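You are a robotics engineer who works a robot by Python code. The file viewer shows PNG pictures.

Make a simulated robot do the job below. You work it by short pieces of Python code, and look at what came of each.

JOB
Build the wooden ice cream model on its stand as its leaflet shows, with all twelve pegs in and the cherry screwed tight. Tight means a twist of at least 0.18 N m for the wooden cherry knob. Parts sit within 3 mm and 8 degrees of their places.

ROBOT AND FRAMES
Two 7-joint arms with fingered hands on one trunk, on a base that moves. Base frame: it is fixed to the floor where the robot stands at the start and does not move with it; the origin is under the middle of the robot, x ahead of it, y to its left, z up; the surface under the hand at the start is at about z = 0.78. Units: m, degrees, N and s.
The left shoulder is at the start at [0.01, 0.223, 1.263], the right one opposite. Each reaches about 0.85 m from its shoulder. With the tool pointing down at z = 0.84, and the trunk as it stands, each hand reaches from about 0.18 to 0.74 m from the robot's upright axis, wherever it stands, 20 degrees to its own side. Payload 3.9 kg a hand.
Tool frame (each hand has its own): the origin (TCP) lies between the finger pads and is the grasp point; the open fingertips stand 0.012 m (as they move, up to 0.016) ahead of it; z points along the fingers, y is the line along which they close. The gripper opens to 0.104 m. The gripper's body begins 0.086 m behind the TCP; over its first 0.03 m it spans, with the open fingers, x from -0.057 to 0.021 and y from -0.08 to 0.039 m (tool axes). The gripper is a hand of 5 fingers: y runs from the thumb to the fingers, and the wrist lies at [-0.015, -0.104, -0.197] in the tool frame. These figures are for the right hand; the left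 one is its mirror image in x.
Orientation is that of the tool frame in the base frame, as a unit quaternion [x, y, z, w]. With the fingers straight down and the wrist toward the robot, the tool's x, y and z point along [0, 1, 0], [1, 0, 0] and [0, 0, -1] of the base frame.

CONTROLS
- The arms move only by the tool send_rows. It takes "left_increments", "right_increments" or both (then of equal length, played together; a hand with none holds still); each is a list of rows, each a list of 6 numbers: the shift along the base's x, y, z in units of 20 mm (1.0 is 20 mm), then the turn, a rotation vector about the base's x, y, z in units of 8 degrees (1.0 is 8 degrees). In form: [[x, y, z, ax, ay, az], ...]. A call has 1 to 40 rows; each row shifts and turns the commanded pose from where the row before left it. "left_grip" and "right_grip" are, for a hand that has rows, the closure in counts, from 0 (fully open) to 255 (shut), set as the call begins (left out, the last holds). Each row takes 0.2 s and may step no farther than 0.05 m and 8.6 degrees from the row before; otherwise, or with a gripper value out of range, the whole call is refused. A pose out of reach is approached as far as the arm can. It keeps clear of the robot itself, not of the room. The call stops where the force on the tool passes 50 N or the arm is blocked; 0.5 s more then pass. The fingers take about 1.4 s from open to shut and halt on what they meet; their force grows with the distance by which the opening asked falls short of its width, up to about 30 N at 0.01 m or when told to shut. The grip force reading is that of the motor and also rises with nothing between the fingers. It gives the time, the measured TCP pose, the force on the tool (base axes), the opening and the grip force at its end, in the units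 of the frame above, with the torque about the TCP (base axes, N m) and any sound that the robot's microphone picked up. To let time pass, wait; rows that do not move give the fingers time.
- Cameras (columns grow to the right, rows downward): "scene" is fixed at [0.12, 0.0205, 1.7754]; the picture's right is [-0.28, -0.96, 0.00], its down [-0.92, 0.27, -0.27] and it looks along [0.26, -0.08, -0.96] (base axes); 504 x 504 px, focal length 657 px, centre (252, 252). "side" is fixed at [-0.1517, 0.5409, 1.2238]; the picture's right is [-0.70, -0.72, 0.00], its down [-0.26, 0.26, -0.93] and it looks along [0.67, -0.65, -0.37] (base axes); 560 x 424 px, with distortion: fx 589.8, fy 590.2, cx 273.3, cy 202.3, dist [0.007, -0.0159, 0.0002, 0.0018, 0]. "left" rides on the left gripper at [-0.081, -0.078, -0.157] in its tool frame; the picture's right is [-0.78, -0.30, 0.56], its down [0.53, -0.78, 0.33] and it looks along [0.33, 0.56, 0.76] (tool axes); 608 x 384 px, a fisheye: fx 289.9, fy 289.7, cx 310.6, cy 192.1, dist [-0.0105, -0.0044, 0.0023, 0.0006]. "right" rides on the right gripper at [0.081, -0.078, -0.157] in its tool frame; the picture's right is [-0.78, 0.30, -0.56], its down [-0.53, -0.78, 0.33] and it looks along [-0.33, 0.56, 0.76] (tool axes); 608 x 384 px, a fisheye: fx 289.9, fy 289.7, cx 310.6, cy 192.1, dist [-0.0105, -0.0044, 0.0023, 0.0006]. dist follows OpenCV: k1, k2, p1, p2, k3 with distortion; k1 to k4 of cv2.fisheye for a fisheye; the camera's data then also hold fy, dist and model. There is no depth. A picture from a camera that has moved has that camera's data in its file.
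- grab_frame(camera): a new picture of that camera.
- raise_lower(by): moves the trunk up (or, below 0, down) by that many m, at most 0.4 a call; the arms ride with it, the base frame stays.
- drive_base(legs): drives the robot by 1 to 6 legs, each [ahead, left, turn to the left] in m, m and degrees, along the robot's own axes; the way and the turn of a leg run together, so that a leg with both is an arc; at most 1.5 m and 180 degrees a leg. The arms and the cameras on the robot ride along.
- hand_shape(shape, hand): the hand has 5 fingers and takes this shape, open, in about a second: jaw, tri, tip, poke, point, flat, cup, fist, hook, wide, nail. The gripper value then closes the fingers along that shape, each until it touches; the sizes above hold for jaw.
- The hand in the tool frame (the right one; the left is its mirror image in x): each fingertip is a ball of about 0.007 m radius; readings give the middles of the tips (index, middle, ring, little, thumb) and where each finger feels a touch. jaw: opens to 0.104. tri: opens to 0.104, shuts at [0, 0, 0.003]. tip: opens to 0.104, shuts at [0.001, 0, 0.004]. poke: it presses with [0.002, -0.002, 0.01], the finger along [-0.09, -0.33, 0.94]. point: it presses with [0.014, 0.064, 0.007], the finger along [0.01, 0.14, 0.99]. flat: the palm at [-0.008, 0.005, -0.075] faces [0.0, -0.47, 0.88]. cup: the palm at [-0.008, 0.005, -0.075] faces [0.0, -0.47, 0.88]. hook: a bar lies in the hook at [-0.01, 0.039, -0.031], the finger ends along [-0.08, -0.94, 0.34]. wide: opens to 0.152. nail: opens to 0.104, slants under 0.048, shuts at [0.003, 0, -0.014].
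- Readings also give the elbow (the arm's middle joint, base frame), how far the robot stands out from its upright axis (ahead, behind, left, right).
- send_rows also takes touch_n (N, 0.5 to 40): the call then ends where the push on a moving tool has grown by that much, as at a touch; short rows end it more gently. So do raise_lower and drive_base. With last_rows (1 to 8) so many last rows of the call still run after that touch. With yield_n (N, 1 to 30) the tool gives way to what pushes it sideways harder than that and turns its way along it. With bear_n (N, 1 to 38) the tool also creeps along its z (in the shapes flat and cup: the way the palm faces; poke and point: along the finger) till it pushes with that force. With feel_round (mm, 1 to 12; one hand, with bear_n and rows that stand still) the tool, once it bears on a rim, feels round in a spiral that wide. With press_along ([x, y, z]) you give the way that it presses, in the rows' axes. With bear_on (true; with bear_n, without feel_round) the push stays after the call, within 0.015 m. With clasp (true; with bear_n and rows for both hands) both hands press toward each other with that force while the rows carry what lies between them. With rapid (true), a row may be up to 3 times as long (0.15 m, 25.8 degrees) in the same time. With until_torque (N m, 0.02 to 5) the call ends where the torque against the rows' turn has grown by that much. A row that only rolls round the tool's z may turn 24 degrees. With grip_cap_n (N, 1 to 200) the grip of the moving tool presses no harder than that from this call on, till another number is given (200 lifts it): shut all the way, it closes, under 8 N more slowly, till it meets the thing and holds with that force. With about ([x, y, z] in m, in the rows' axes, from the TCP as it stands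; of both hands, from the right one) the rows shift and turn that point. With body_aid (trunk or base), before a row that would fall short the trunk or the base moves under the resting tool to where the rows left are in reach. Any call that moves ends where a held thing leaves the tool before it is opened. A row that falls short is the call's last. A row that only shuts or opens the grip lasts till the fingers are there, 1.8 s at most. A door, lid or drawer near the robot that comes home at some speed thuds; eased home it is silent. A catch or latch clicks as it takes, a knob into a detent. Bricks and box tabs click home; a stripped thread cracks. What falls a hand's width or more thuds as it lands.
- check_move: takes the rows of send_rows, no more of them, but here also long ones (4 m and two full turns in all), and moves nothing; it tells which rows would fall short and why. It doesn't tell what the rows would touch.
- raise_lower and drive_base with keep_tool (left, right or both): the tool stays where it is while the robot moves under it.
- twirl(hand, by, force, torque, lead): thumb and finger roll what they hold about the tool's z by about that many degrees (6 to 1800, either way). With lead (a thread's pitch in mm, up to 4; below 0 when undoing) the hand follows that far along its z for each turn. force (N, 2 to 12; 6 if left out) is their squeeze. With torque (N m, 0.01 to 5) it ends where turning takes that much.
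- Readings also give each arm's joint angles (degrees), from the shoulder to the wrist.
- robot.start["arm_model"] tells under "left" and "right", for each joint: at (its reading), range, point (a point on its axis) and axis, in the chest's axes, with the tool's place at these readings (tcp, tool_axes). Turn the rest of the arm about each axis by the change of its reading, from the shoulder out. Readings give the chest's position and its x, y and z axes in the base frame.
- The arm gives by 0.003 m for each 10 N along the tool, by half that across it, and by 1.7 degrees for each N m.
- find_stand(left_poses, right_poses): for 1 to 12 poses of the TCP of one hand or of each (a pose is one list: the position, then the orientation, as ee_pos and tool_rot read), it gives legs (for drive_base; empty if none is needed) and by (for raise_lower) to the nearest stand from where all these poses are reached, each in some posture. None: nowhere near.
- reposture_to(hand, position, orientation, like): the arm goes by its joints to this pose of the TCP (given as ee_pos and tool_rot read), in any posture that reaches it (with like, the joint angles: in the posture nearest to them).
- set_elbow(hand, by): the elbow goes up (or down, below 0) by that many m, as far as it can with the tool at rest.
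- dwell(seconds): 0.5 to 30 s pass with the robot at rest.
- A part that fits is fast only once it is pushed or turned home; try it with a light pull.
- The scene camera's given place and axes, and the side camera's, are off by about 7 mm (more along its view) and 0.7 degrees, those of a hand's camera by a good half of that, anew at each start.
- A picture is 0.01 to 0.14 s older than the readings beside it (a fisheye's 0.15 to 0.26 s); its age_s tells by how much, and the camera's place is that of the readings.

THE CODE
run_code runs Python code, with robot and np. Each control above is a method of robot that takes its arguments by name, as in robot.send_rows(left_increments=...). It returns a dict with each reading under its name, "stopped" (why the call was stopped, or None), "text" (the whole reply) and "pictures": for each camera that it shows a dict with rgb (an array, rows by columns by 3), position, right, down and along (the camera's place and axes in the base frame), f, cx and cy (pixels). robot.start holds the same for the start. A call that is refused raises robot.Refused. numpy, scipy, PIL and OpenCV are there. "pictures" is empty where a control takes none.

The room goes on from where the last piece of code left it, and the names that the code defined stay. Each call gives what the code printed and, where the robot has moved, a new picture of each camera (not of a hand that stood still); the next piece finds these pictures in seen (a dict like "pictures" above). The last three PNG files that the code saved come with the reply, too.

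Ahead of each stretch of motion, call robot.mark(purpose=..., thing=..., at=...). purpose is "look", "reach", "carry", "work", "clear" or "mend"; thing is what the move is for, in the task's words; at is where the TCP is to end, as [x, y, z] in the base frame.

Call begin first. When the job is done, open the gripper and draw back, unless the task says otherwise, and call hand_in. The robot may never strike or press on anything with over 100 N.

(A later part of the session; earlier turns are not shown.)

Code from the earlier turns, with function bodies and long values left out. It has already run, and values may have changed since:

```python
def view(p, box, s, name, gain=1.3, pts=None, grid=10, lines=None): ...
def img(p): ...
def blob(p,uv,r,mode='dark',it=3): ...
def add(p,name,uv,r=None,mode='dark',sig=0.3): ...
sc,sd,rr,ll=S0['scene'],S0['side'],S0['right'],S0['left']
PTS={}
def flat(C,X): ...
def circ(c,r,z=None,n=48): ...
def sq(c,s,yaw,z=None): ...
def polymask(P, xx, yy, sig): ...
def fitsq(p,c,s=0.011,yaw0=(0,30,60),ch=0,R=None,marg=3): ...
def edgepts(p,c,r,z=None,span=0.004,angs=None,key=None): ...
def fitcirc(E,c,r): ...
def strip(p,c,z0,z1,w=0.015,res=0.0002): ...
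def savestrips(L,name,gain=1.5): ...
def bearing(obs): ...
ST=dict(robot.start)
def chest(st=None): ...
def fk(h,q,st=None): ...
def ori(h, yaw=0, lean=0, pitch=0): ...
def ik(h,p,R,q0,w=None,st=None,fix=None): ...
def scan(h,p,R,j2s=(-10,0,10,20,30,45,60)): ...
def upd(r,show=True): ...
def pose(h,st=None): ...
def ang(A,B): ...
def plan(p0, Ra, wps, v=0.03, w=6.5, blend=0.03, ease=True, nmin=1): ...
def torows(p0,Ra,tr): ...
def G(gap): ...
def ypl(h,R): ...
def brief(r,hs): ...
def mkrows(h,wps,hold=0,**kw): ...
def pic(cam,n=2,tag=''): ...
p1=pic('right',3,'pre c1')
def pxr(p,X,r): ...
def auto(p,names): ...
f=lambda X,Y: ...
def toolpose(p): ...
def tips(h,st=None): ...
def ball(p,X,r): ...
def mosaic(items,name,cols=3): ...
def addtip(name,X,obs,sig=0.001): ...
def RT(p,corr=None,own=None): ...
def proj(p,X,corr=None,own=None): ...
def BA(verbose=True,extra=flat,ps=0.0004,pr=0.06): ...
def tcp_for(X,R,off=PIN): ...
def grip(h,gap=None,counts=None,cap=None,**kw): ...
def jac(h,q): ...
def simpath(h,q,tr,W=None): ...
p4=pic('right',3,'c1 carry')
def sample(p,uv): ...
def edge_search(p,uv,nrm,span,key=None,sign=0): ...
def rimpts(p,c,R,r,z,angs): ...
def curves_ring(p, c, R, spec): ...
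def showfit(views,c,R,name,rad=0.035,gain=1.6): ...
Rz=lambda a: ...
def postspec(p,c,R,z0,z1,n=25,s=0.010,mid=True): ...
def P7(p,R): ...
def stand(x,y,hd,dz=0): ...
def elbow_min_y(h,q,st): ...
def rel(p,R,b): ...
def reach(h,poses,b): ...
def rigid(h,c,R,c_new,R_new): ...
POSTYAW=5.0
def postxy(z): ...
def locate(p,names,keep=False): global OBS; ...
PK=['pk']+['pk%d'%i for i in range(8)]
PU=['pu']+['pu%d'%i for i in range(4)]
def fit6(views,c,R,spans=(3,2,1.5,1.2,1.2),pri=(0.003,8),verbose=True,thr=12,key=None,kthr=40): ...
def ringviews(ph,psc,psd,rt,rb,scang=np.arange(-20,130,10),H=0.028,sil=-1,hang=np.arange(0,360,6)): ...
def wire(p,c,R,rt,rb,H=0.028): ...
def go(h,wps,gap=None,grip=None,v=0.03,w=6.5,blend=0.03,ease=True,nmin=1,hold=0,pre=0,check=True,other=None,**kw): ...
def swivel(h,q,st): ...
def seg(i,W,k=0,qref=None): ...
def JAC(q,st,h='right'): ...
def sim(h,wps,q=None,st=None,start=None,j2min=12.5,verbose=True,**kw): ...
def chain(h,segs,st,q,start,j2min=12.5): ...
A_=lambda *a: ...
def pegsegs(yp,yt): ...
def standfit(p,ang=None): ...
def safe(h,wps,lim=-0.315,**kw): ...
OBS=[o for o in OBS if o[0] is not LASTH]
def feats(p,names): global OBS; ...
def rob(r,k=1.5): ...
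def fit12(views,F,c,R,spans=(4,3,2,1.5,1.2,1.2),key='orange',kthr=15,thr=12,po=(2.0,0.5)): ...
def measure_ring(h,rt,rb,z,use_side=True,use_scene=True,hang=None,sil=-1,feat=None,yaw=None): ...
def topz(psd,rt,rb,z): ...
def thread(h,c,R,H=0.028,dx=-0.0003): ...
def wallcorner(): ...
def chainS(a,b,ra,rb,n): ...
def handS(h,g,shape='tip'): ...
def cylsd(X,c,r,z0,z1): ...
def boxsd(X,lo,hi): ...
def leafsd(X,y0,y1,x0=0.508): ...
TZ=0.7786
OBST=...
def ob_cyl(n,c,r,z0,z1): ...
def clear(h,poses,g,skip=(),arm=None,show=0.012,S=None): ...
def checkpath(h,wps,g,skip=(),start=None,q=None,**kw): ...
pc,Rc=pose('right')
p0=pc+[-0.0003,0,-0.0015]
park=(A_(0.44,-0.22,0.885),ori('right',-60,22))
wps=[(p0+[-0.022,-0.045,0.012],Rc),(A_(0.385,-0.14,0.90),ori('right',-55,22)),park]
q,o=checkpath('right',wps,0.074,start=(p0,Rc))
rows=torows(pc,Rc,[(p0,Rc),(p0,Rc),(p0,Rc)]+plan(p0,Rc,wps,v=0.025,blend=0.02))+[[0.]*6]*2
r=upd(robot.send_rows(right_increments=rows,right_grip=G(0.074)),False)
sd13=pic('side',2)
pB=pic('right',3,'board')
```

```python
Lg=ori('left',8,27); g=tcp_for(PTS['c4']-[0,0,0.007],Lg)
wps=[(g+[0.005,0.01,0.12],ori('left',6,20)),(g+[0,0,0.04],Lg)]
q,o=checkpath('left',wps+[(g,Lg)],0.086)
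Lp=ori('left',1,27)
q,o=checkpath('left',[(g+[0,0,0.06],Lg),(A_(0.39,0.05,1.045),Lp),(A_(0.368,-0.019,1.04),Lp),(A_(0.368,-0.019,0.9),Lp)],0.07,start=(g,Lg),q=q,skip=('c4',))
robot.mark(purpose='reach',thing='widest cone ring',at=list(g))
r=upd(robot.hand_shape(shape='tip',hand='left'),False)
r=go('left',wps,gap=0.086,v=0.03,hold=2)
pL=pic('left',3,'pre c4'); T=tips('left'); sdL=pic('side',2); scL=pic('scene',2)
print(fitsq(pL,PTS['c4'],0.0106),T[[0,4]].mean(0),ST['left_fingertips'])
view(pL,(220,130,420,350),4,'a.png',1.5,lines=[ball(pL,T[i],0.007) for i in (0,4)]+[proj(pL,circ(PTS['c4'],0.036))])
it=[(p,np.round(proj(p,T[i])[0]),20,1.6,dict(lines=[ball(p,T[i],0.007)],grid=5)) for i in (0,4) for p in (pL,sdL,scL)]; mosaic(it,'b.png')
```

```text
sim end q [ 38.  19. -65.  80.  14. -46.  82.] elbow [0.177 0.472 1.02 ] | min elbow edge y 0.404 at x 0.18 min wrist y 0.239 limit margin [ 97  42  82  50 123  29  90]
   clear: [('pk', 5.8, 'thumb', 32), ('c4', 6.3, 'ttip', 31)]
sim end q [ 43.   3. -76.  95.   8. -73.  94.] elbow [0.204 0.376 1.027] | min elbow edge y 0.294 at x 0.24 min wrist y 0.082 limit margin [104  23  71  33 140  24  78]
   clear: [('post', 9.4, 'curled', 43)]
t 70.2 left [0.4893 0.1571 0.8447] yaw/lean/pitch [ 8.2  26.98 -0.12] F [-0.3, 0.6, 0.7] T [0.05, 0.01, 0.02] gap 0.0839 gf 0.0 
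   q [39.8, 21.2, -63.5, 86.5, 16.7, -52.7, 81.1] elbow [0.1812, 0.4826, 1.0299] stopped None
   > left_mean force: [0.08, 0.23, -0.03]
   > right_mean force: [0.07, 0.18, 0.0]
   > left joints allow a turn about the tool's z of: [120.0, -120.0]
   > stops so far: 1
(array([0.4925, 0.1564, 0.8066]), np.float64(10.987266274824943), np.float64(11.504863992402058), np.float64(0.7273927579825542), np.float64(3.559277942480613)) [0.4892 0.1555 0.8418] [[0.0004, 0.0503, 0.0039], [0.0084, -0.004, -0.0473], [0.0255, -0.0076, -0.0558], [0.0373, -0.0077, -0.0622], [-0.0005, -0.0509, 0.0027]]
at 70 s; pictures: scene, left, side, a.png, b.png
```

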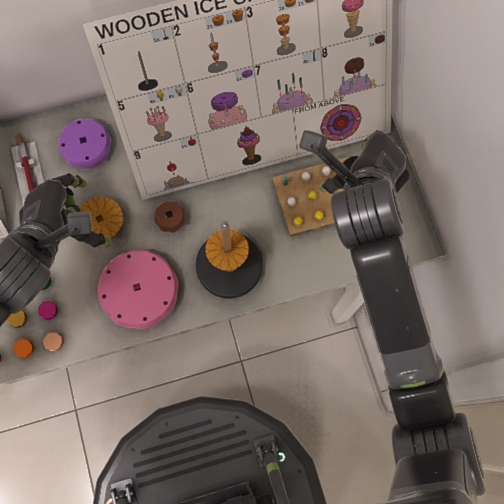

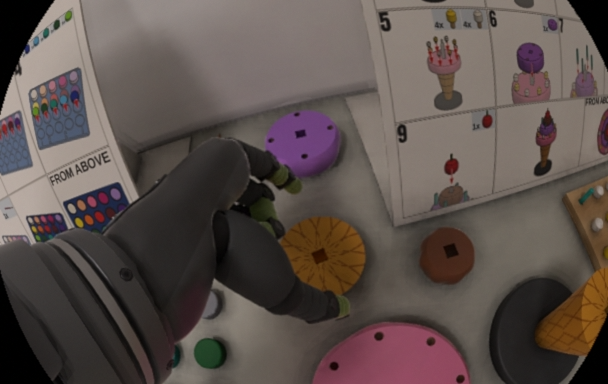

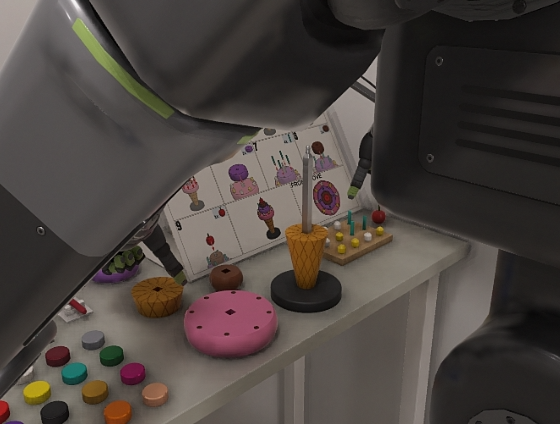

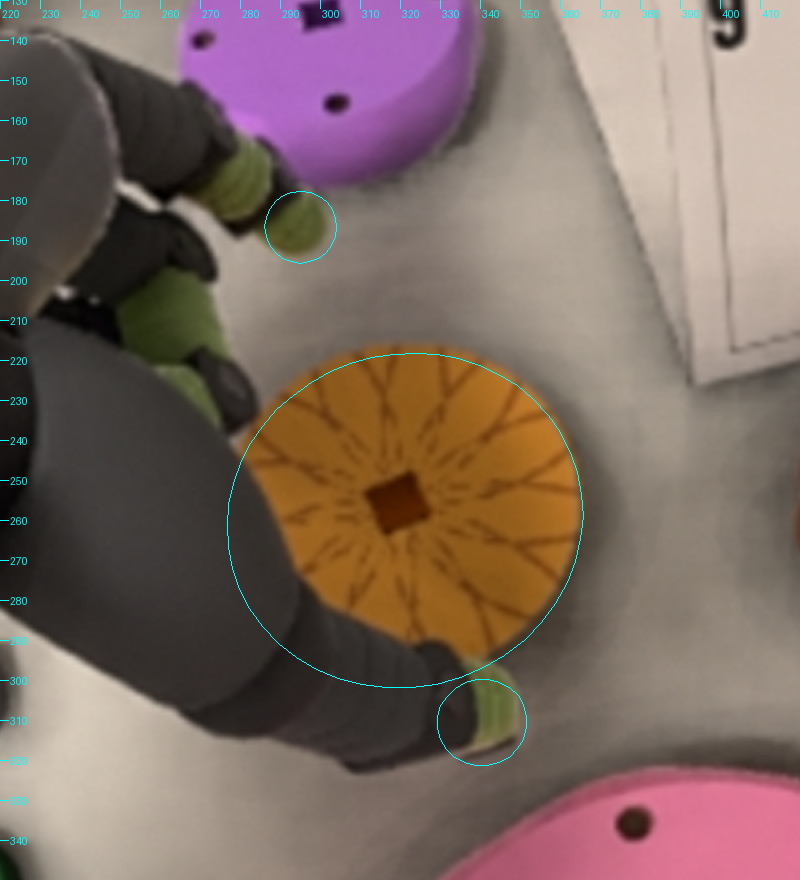

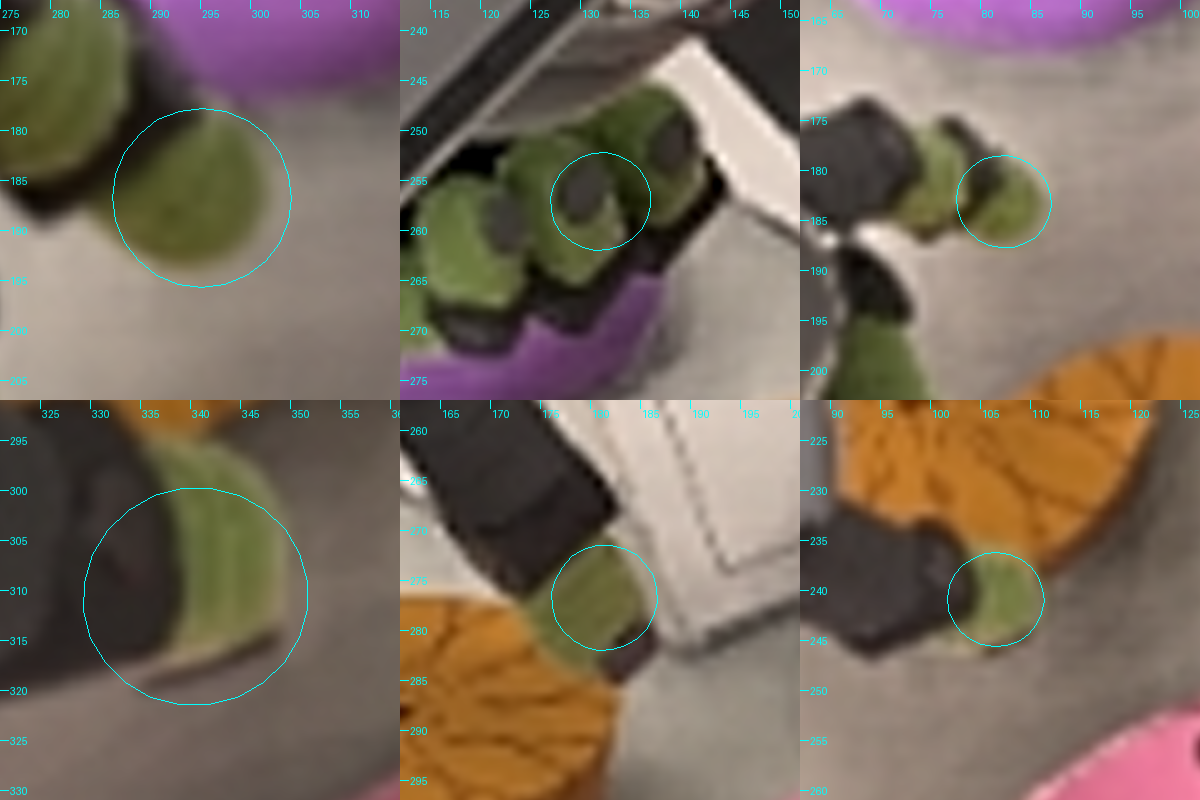

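```python
def addfeat(p,names):
    locate(p,names); X,U,sg,nm=feats(p,names); e=np.linalg.norm(proj(p,X)-U,axis=1)
    for n,u,s_,k in zip(nm,U,sg,e):
        if k<max(1.0,2*s_[0]): OBS.append((p,n,u,float(s_[0])))
addfeat(pL,['c4','br','pk0','pk1','pk7']+PU)
addtip('Li1',T[0],[(pL,(293.5,185.5)),(sc,(82,183))]); addtip('Lt1',T[4],[(pL,(339,306)),(sc,(106.3,241)),(sd,(180,277.5))])
addfeat(pB,['y1','y2','y3','w1','w2','w3'])
s=BA(ps=0.001,pr=0.2)
for n in ['c4','tip','pk','pu','br','y2','ch']: print(n,PTS[n])
```

```text
own [ 0.5  1.  -1. ] [-0.15  0.08  0.03] {'c4': 0.2, 'br': 0.1, 'pk0': 0.0, 'pk1': 0.8, 'pk7': 0.2, 'pu': 0.2, 'pu0': 0.2, 'pu1': 0.1, 'pu2': 0.2, 'pu3': 0.5}
own [-0.1 -1.4  0.6] [0.12 0.   0.02] {'y1': 0.6, 'y2': 0.5, 'y3': 0.3, 'w1': 0.2, 'w2': 0.2, 'w3': 0.1}
scene [ 0.3 -3.4 -3.9] [-0.53  0.16 -0.19] +- [2.2 2.4 1.6]
side [-1.2  2.2  2.1] [ 0.26 -0.4   0.3 ] +- [1.8 2.4 1.6]
left [ 2.3  0.6 -6.9] [-0.25  0.05  0.42] +- [1.1 1.1 1. ]
right [ 2.9  4.3 -1.6] [ 0.03 -0.17 -0.05] +- [0.8 0.8 0.8]
scene  44 rms 0.15 [0. 0. 0.] [0. 0. 0.] []
side  43 rms 0.26 [0. 0. 0.] [0. 0. 0.] []
right  28 rms 0.23 [0.2 1.  0.1] [-0.16 -0.13 -0.06] []
left  15 rms 0.33 [-0.  -0.3  0.2] [ 0.04 -0.05  0.07] []
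right pre c1 18 rms 0.28 [ 0.1  0.1 -0.5] [-0.02  0.07  0.03] []
right at c1 6 rms 0.09 [ 0.  -0.5 -0.1] [ 0.05 -0.07 -0.07] []
right c1 carry 11 rms 0.06 [-0.1  0.3  0.4] [-0.03  0.08 -0.01] []
right c1 hover 16 rms 0.09 [-0.1 -0.1 -0.5] [ 0.03 -0.01  0.08] []
left pre c4 12 rms 0.22 [ 0.2  0.4 -0.6] [-0.1   0.06  0.02] []
right board 6 rms 0.17 [ 0.  -0.6  0.4] [0.13 0.01 0.02] []
c4 [0.4901 0.1556 0.8072]
tip [ 0.3678 -0.0195  1.0044]
pk [0.367  0.1253 0.8113]
pu [0.6257 0.1509 0.8094]
br [0.4675 0.0499 0.8051]
y2 [ 0.4021 -0.1411  0.7988]
ch [ 0.4531 -0.3098  0.7918]
at 70 s; pictures: none, as the robot has not moved
```

```python
V=[(p,postspec(p,postxy(1.0),Rz(5),0.82,0.98 if p is not p1 else 0.92),0.4) for p in [p4,p1,rr,sd,sc]]
c,R=fit6(V,postxy(1.0),Rz(5),spans=(1.5,1,1,1),pri=(0.001,2))
PC0=c.copy(); PAX=R[:,2]/R[2,2]
def postxy(z): return np.array([PC0[0],PC0[1],z])+np.array([PAX[0],PAX[1],0])*(z-PC0[2])
print(postxy(1.0),postxy(0.8))
g=tcp_for(PTS['c4']-[0,0,0.007],Lg)+[0.001,0,0]
r=go('left',[(g+[0,0,0.02],Lg),(g,Lg)],v=0.013,blend=0.005,hold=2)
pL2=pic('left',2,'at c4'); T=tips('left'); print(fitsq(pL2,PTS['c4'],0.0106),T[[0,4]].mean(0))
r=grip('left',counts=255,cap=9)
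pL3=pic('left',2,'c4 held'); locate(pL3,['br','pk0','pk1','pk7']+PU)
HL=np.concatenate([np.arange(-150,45,5),np.arange(-190,-165,5)])
V=ringviews(pL3,None,None,0.036,0.0303,hang=HL-4); c,R=fit6(V,fitsq(pL3,PTS['c4'],0.0106)[0],Rz(12),key='orange',kthr=15); print(fitsq(pL3,c,0.0106)); showfit(V,c,R,'a.png',rad=0.05)
```

```text
c [ 0.3678 -0.0193  1.    ] yaw,tiltY,tiltX [5.12 0.07 0.36] sd [0.11 0.11 1.   0.06 0.06 0.43] med res 0.41 n 341
[ 0.3678 -0.0193  1.    ] [ 0.3674 -0.0181  0.8   ]
t 71.7 left [0.4913 0.1579 0.8029] yaw/lean/pitch [ 7.67 27.05  0.01] F [0.2, 0.3, 0.2] T [0.0, -0.03, 0.01] gap 0.0839 gf 0.1 
   q [37.4, 19.2, -63.9, 79.6, 14.6, -46.1, 80.2] elbow [0.1742, 0.4738, 1.0169] stopped None
   > left_mean force: [-0.01, 0.06, -0.54]
   > right_mean force: [0.01, 0.07, 0.15]
   > left joints allow a turn about the tool's z of: [110.0, -110.0]
   > stops so far: 1
(array([0.4906, 0.1544, 0.8072]), np.float64(10.859411290358782), np.float64(12.96347515385446), np.float64(0.770574953878994), np.float64(4.095761296170963)) [0.4912 0.1563 0.8   ]
t 73.2 left [0.4914 0.1583 0.8028] yaw/lean/pitch [ 7.67 27.05  0.01] F [-0.7, -0.1, -0.6] T [0.01, -0.02, -0.01] gap 0.0622 gf 9.3 
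   q [37.4, 19.2, -63.9, 79.6, 14.6, -46.2, 80.3] elbow [0.1742, 0.4738, 1.0169] stopped None
   > left_mean force: [-0.04, -0.04, -0.07]
   > left_touch: [[-0.0008, 0.0343, 0.003], -, -, -, [0.0003, -0.0353, 0.0002]]
   > right_mean force: [0.05, 0.04, 0.05]
   > left joints allow a turn about the tool's z of: [110.0, -110.0]
   > stops so far: 1
   tips [[0.0001, 0.0382, 0.0041], [0.0094, -0.003, -0.0523], [0.0246, -0.007, -0.0603], [0.0356, -0.0077, -0.0648], [-0.0003, -0.0399, 0.0036]]
own [-1.3  0.1 -1.5] [-0.09  0.03  0.04] {'br': 0.1, 'pk0': 0.1, 'pk1': 0.2, 'pk7': 0.1, 'pu': 0.1, 'pu0': 0.6, 'pu1': 0.1, 'pu2': 0.2, 'pu3': 0.2}
c [0.4916 0.156  0.8086] yaw,tiltY,tiltX [10.84  0.29  0.62] sd [0.14 0.04 0.34 0.34 0.27 1.25] med res 0.28 n 58
(array([0.4914, 0.1562, 0.8086]), np.float64(10.815921706581817), np.float64(11.512829410422341), np.float64(0.808814571311591), np.float64(4.517400921802398))
at 73 s; pictures: scene, left, side, a.png
```

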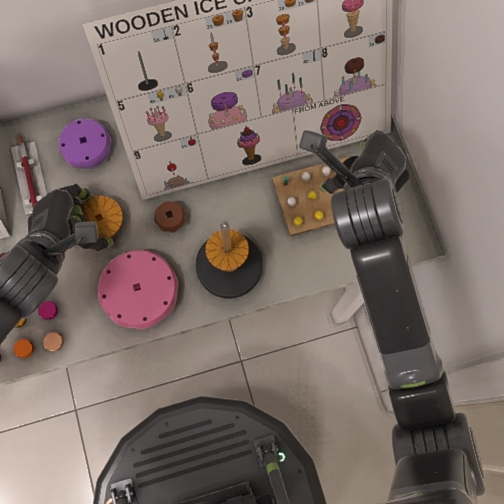

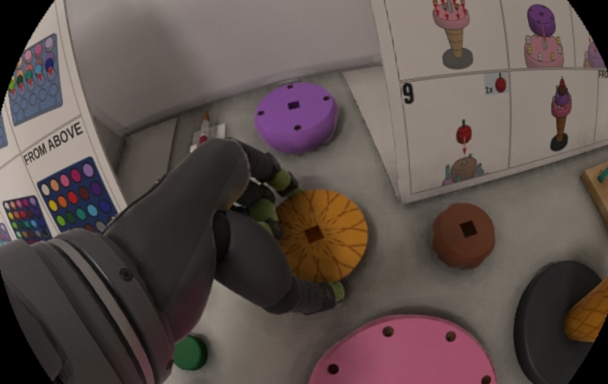

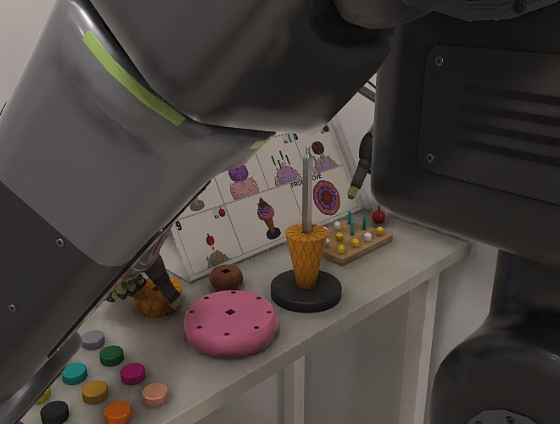

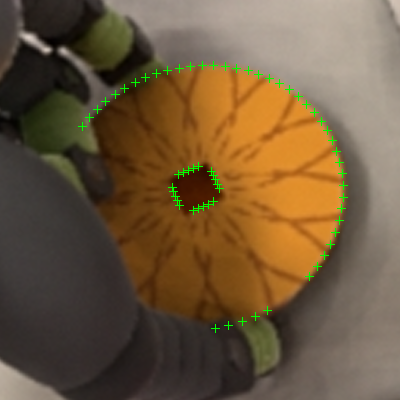

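```python
del OBST['c4']
cR=(c,Rz(0.6)@R)
tgt=rigid('left',*cR,postxy(1.041),Rz(POSTYAW)); pc,Rc=pose('left')
wps=[(pc+[-0.003,0,0.06],Rc),(A_(0.395,0.055,tgt[0][2]+0.004),tgt[1]),tgt]
q,o=checkpath('left',wps,0.066)
robot.mark(purpose='carry',thing='widest cone ring',at=[0.368,-0.019,0.901])
r=go('left',wps,v=0.03,blend=0.02,hold=2)
ph=pic('left',2,'hover'); psd=pic('side',2); psc=pic('scene',2)
view(ph,(150,60,608,384),2.6,'a.png',1.4,pts=proj(ph,np.array([PTS[n] for n in PK+PU+['br','y1','y2','y3','y4','w1','w2','w3','w4','ch']])),grid=20)
```

```text
sim end q [ 52.  -1. -67. 105.  18. -90.  90.] elbow [0.239 0.358 1.071] | min elbow edge y 0.290 at x 0.24 min wrist y 0.085 limit margin [104  22  80  33 141  25  82]
   clear: ('pk', 18)
t 76.6 left [ 0.3661 -0.0184  1.0337] yaw/lean/pitch [ 1.55 27.41 -0.21] F [0.3, 0.5, 0.1] T [0.01, 0.03, 0.02] gap 0.0614 gf 9.0 
   q [53.0, -0.7, -67.6, 105.5, 18.0, -90.8, 91.0] elbow [0.2411, 0.3566, 1.0728] stopped None
   > left_mean force: [0.1, 0.04, -0.81]
   > left_touch: [[-0.0007, 0.0333, 0.0033], -, -, -, [-0.0002, -0.0354, -0.0005]]
   > right_mean force: [0.03, 0.09, -0.12]
   > left joints allow a turn about the tool's z of: [70.0, -90.0]
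   > stops so far: 1
at 77 s; pictures: scene, left, side, a.png
```

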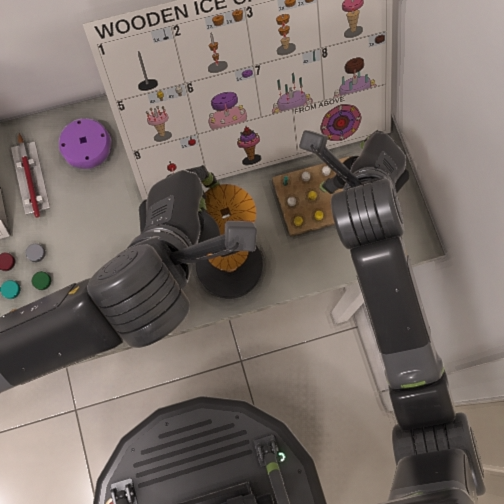

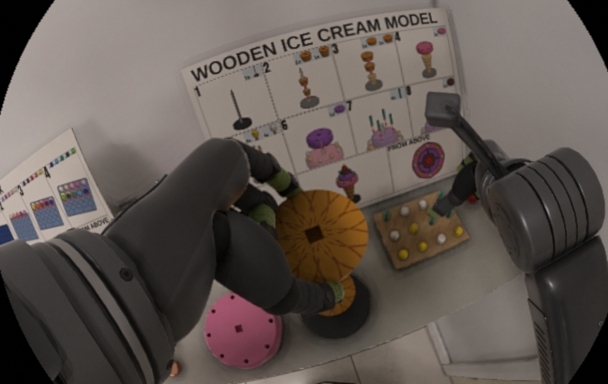

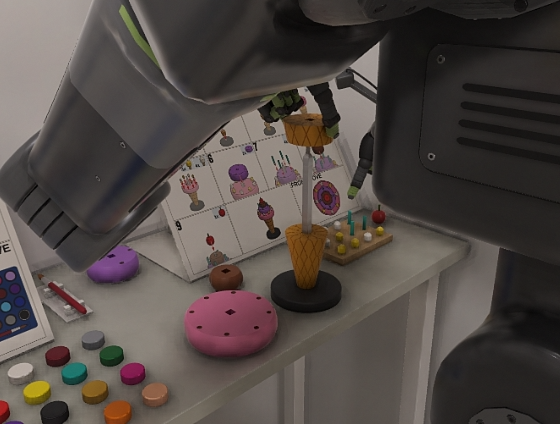

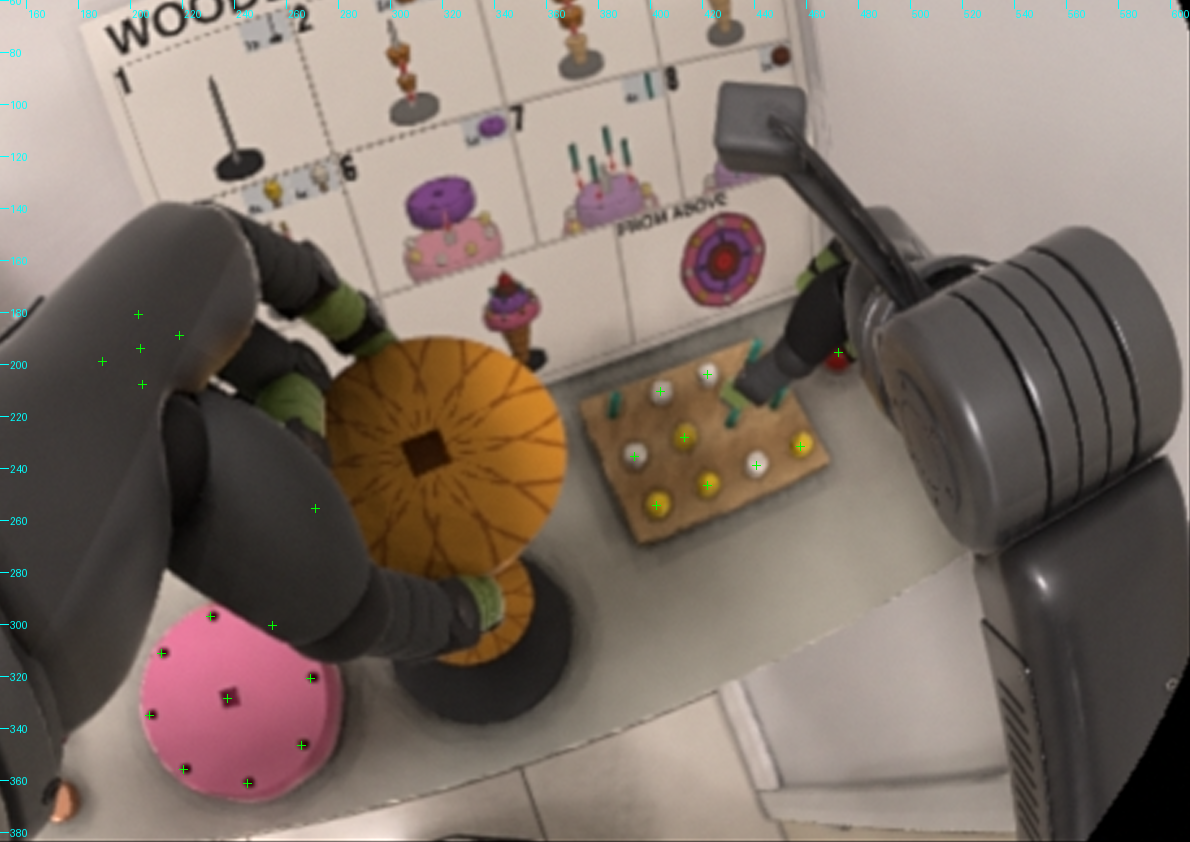

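```python
names=['pk','pk1','pk2','pk3','pk4','pk5','pk6','y1','y2','y3','y4','w3','w4']
locate(ph,names); F=feats(ph,names)
V=ringviews(ph,psc,psd,0.036,0.0303,hang=np.arange(-140,40,5),scang=np.arange(-110,10,6)); V[1][1].append(('hole',0.0106))
c,R=fit12(V,F,postxy(1.041),Rz(POSTYAW),po=(1.2,0.25)); showfit(V,c,R,'a.png',rad=0.052,gain=1.3)
f_=fitsq(ph,c,0.0106); print(f_,fitsq(psc,c,0.0106),np.round((c-postxy(c[2]))*1e3,2))
```

```text
own [-0.6  0.1 -1. ] [-0.05 -0.03  0.08] {'pk': 0.0, 'pk1': 0.1, 'pk2': 0.1, 'pk3': 0.1, 'pk4': 0.1, 'pk5': 0.2, 'pk6': 0.1, 'y1': 0.5, 'y2': 0.3, 'y3': 0.3, 'y4': 0.4, 'w3': 0.4, 'w4': 0.2}
c [ 0.3673 -0.0222  1.04  ] yaw,tiltY,tiltX [ 3.99  0.59 -0.25] sd [0.09 0.08 0.11 0.24 0.2  1.15] own [-0.25  0.61 -1.09  0.02 -0.06  0.11] n [47, 38, 35] med 0.28
   feat err {'pk': 0.1, 'pk1': 0.1, 'pk2': 0.1, 'pk3': 0.1, 'pk4': 0.1, 'pk5': 0.2, 'pk6': 0.1, 'y1': 0.5, 'y2': 0.2, 'y3': 0.3, 'y4': 0.4, 'w3': 0.4, 'w4': 0.2}
(array([ 0.3673, -0.0221,  1.04  ]), np.float64(10.766733009240115), np.float64(4.384501515647344), np.float64(0.8453933271948607), np.float64(3.3115657421515)) (array([ 0.3668, -0.022 ,  1.04  ]), np.float64(10.40721386560241), np.float64(2.9522720959682545), np.float64(0.8602068851271534), np.float64(13.328362830596244)) [-0.55 -2.6   0.  ]
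at 77 s; pictures: a.png
```

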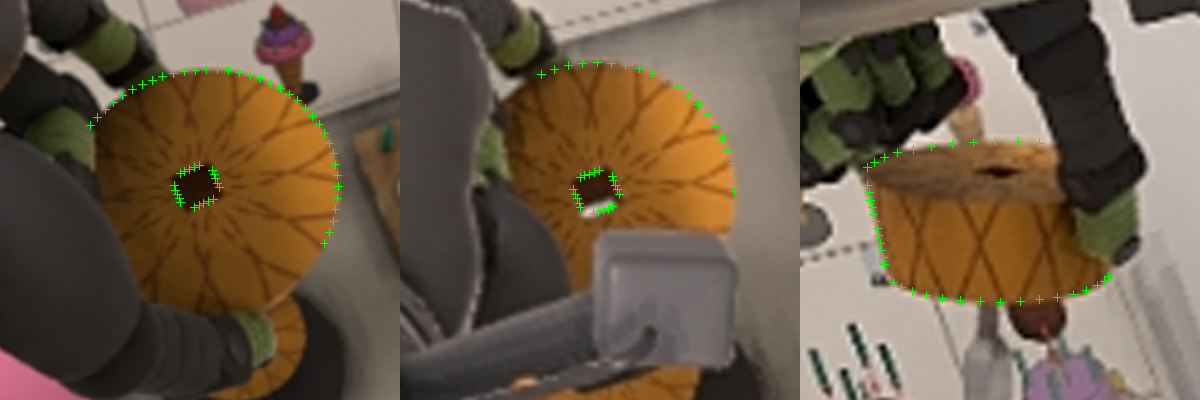

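```python
r=thread('left',c,Rz(0.2)@R)
assert r['stopped'] is None and np.linalg.norm(r['left_ft_force'])<4
pc,Rc=pose('left')
r=go('left',[(pc+[-0.0001,0.0005,-0.0795],Rc)],v=0.011,hold=1)
sd12=pic('side',2)
view(sd12,(265,185,355,300),8,'a.png',1.4,lines=wire(sd12,postxy(0.906),Rz(5),0.036,0.0303)[:1])
```

```text
t 79.5 left [ 0.3674 -0.0147  0.9791] yaw/lean/pitch [ 1.88 27.35 -0.54] F [-0.1, -0.9, -1.3] T [0.04, -0.03, 0.02] gap 0.0626 gf 8.9 
   q [48.4, 2.0, -71.8, 103.5, 12.9, -84.1, 92.9] elbow [0.2243, 0.3735, 1.0485] stopped None
   > left_touch: [[-0.0011, 0.0337, 0.0033], -, -, -, [-0.0015, -0.0352, 0.0002]]
   > left joints allow a turn about the tool's z of: [190.0, -100.0]
   > stops so far: 1
t 81.7 left [ 0.367  -0.0149  0.901 ] yaw/lean/pitch [ 1.94 27.59 -0.77] F [-0.2, -1.0, 1.8] T [-0.01, 0.03, 0.0] gap 0.0619 gf 9.2 
   q [42.1, 3.7, -76.3, 96.6, 6.2, -73.2, 94.9] elbow [0.2015, 0.3828, 1.0242] stopped None
   > left_touch: [[-0.0012, 0.033, 0.0034], -, -, -, [-0.0009, -0.0333, 0.0011]]
   > left joints allow a turn about the tool's z of: [360.0, -40.0]
   > stops so far: 1
at 82 s; pictures: scene, left, side, a.png
```

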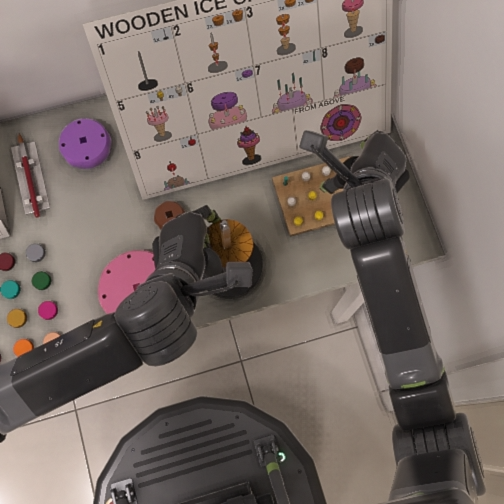

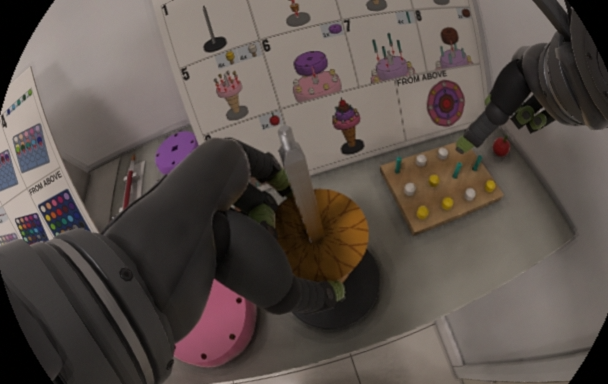

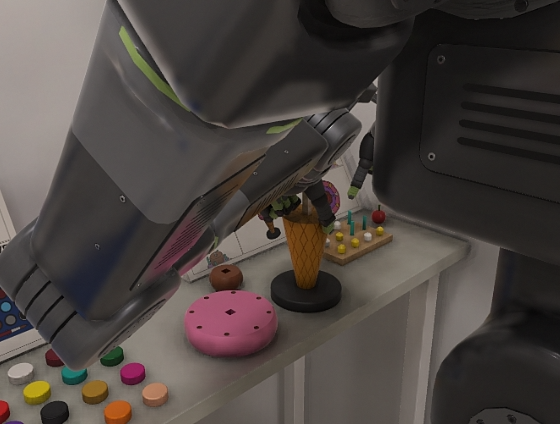

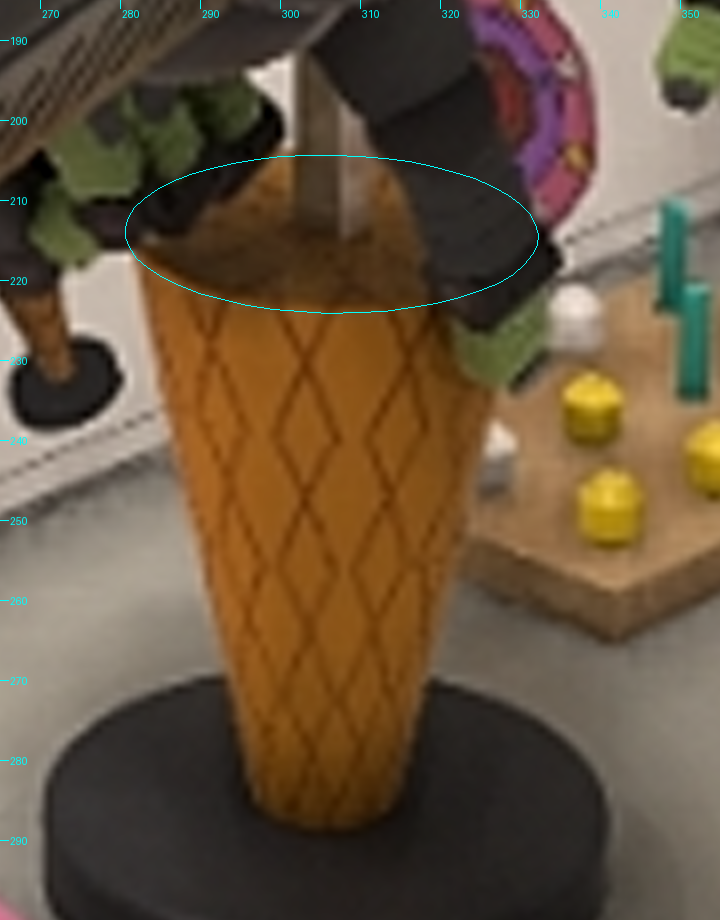

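```python
ob_cyl('cone',(0.368,-0.019),0.036,0.86,0.906); ob_cyl('cone2',(0.368,-0.019),0.027,TZ,0.86)
pc,Rc=pose('left'); Lg=ori('left',0,22)
wps=[(pc+[0,0.05,0.006],Rc),(A_(0.367,0.122,0.865),Lg)]
q,o=checkpath('left',wps,0.09)
robot.mark(purpose='reach',thing='pink scoop',at=[0.367,0.122,0.79])
r=go('left',wps,gap=0.095,pre=1,v=0.025,blend=0.015)
r=upd(robot.hand_shape(shape='wide',hand='left'),False); brief(r,['left']); print(r['left_fingertips']); print(tips('left'))
sdL=pic('side',2)
view(sd,(175,280,290,365),9,'a.png',1.3,lines=[proj(sd,circ(PTS['pk'],r_,PTS['pk'][2]-d)) for r_,d in ((0.0545,0),(0.058,0.016),(0.052,0.032))])
```

```text
sim end q [ 40.  25. -76. 109.  11. -68.  89.] elbow [0.177 0.5   1.034] | min elbow edge y 0.323 at x 0.20 min wrist y 0.091 limit margin [106  27  71  35 153  42  77]
   clear: [('cone', 8.6, 'itip', 0)]
t 84.9 left [0.3676 0.1227 0.8646] yaw/lean/pitch [ 0.5  21.6  -0.48] F [0.1, -0.1, 0.4] T [-0.01, 0.02, 0.02] gap 0.0953 gf 0.1 
   q [39.9, 24.6, -75.9, 109.0, 10.3, -68.7, 89.4] elbow [0.1745, 0.4983, 1.0293] stopped None
   > left joints allow a turn about the tool's z of: [360.0, -110.0]
   > stops so far: 1
t 85.8 left [0.3679 0.1224 0.8646] yaw/lean/pitch [ 0.5  21.6  -0.48] F [-0.1, -0.7, 0.2] T [0.03, -0.01, -0.01] gap 0.15 gf 0.2 
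   q [39.9, 24.5, -76.0, 108.9, 10.3, -68.8, 89.4] elbow [0.1801, 0.501, 1.0323] stopped None
   > stops so far: 1
[[-0.006, 0.082, -0.013], [0.0111, 0.0775, -0.0107], [0.0292, 0.0737, -0.0111], [0.0468, 0.0699, -0.0295], [0.0012, -0.083, -0.0146]]
[[0.4498 0.1223 0.8796]
 [0.4452 0.1373 0.8711]
 [0.4413 0.1543 0.8648]
 [0.4372 0.1774 0.8754]
 [0.2847 0.1282 0.877 ]]
at 86 s; pictures: scene, left, side, a.png
```

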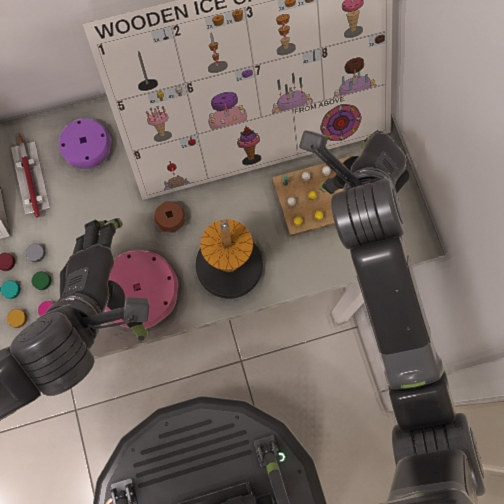

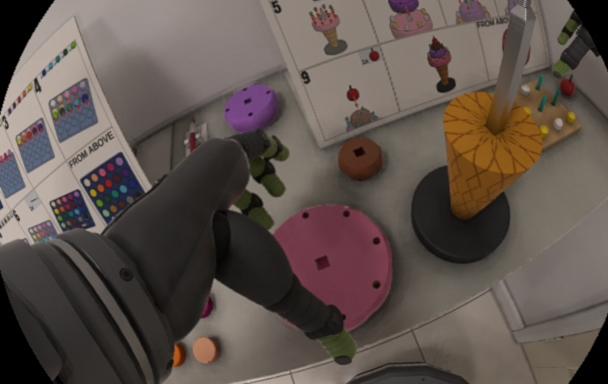

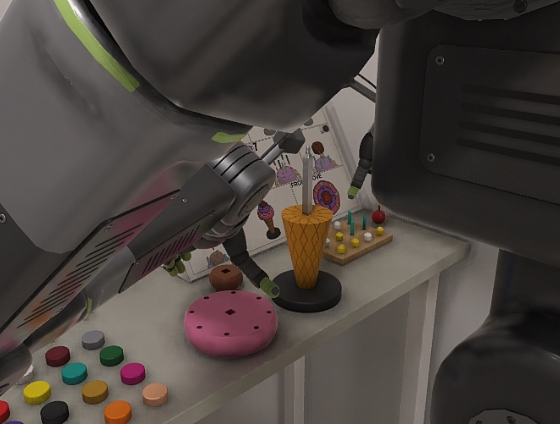

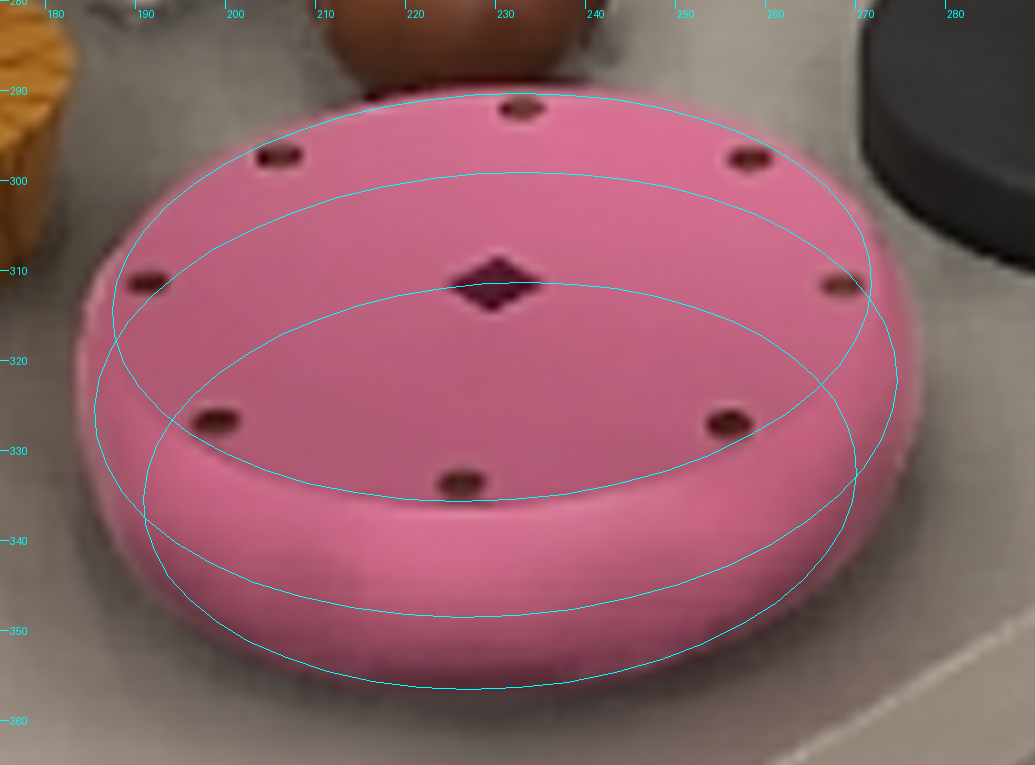

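```python
pL=pic('left',2,'pre pink'); locate(pL,['pk','pk0','pk7','pk6','pk5','br']+PU)
Lg=ori('left',-1,25,-2.5); g=np.array([PTS['pk'][0],PTS['pk'][1]-0.007,0.7955])
robot.mark(purpose='reach',thing='pink scoop',at=list(g))
r=go('left',[(g+[0,0,0.03],Lg),(g,Lg)],v=0.018,blend=0.01,hold=2)
print(tips('left'))
pL2=pic('left',2,'at pink'); print(fitsq(pL2,PTS['pk'],0.0106,ch=0))
T=tips('left'); view(pL2,(180,90,460,384),3,'a.png',1.5,lines=[ball(pL2,T[i],0.007) for i in range(5)]+[proj(pL2,circ(PTS['pk'],0.0555))])
```

```text
own [-1.4  0.4 -1.2] [-0.05 -0.01  0.06] {'pk': 0.2, 'pk0': 0.2, 'pk7': 0.0, 'pk6': 0.2, 'pk5': 0.1, 'br': 0.2, 'pu': 0.2, 'pu0': 0.3, 'pu1': 0.0, 'pu2': 0.0, 'pu3': 0.1}
t 87.6 left [0.367  0.1179 0.7953] yaw/lean/pitch [-1.32 25.14 -2.29] F [0.0, 0.7, -0.6] T [0.01, 0.01, -0.01] gap 0.1518 gf 0.1 
   q [33.5, 24.3, -77.6, 98.6, 1.4, -52.9, 92.3] elbow [0.15, 0.4955, 1.0103] stopped None
   > left_mean force: [-0.06, 0.19, -0.19]
   > right_mean force: [-0.03, -0.17, -0.03]
   > left joints allow a turn about the tool's z of: [340.0, -110.0]
   > stops so far: 1
[[0.4476 0.117  0.8137]
 [0.4495 0.1317 0.8057]
 [0.4504 0.1479 0.8011]
 [0.4442 0.1735 0.8128]
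 [0.2828 0.1265 0.8061]]
(array([0.3672, 0.1244, 0.8113]), np.float64(10.608308710133649), np.float64(1.0409134818290795), np.float64(0.9033772851327359), np.float64(3.4074744125884058))
at 88 s; pictures: scene, left, side, a.png
```

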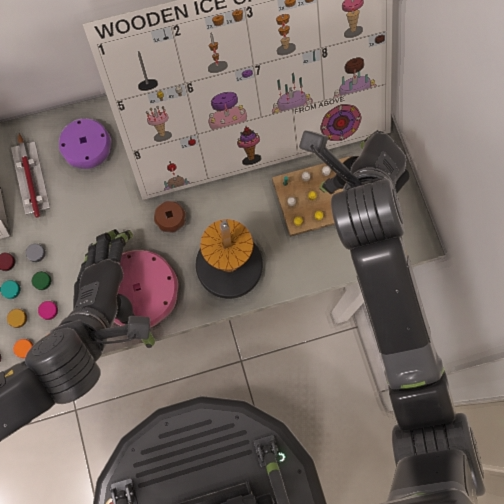

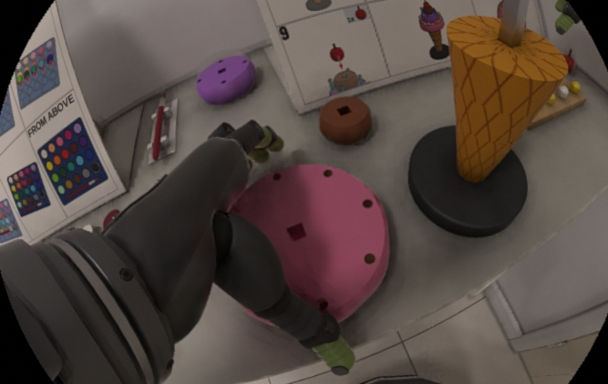

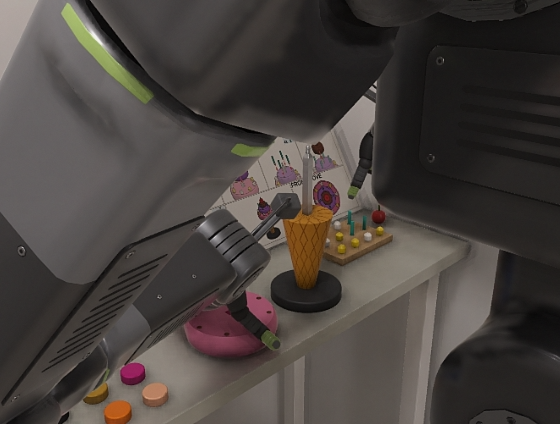

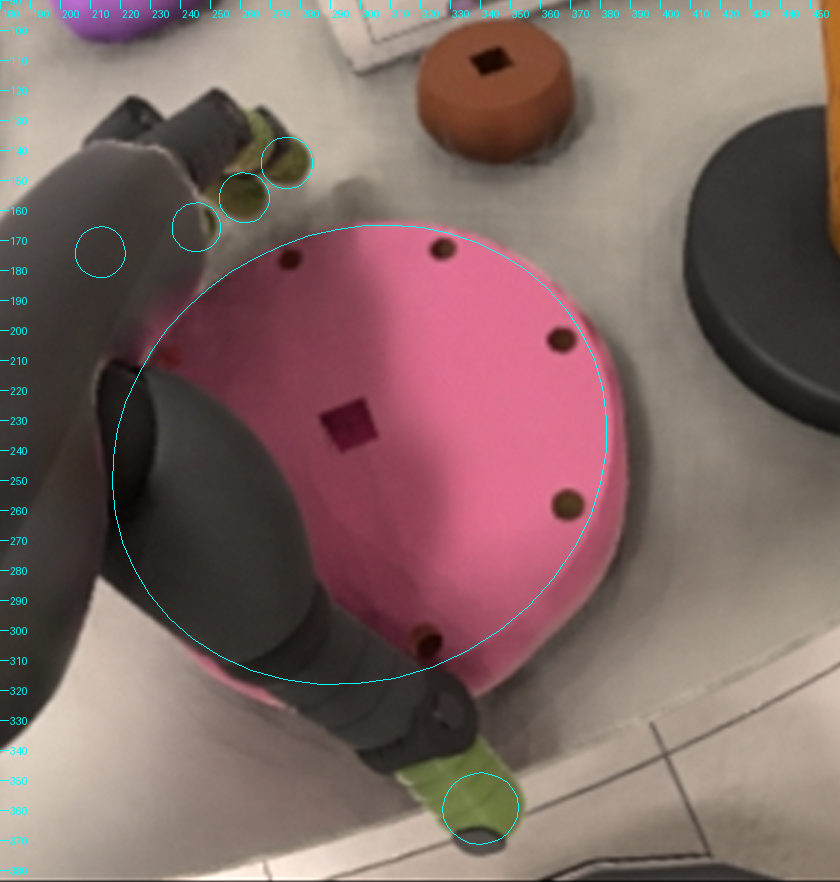

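```python
r=grip('left',counts=255,cap=18)
print(tips('left'))
pL3=pic('left',2,'pink held'); sdL=pic('side',2); scL=pic('scene',2)
T=tips('left'); view(pL3,(180,90,460,384),3,'a.png',1.5,lines=[ball(pL3,T[i],0.007) for i in range(5)]+[proj(pL3,circ(PTS['pk'],0.0555))])
view(sdL,(175,280,290,365),8,'b.png',1.3,lines=[proj(sd,circ(PTS['pk'],0.0555))])
```

```text
t 89.9 left [0.3689 0.1185 0.7964] yaw/lean/pitch [-1.29 24.98 -2.44] F [-1.4, 1.8, 3.7] T [-0.08, -0.25, 0.02] gap 0.1132 gf 18.1 
   q [33.6, 24.4, -77.6, 98.8, 1.3, -53.0, 92.2] elbow [0.1488, 0.5003, 1.0077] stopped None
   > left_mean force: [0.13, -0.06, 0.57]
   > left_touch: [[-0.0049, 0.0556, -0.0069], [0.0111, 0.0572, 0.003], [0.025, 0.0529, -0.0019], -, [-0.0026, -0.0607, -0.0097]]
   > right_mean force: [-0.02, 0.02, -0.08]
   > left joints allow a turn about the tool's z of: [340.0, -110.0]
   > stops so far: 1
   tips [[-0.0061, 0.0633, 0.0006], [0.0112, 0.0614, 0.0031], [0.027, 0.0569, -0.0005], [0.0428, 0.0543, -0.018], [-0.0032, -0.0669, -0.0014]]
[[0.4319 0.1113 0.8011]
 [0.4307 0.126  0.7915]
 [0.4268 0.1419 0.7879]
 [0.4243 0.1637 0.797 ]
 [0.3019 0.1177 0.7962]]
at 90 s; pictures: scene, left, side, a.png, b.png
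```

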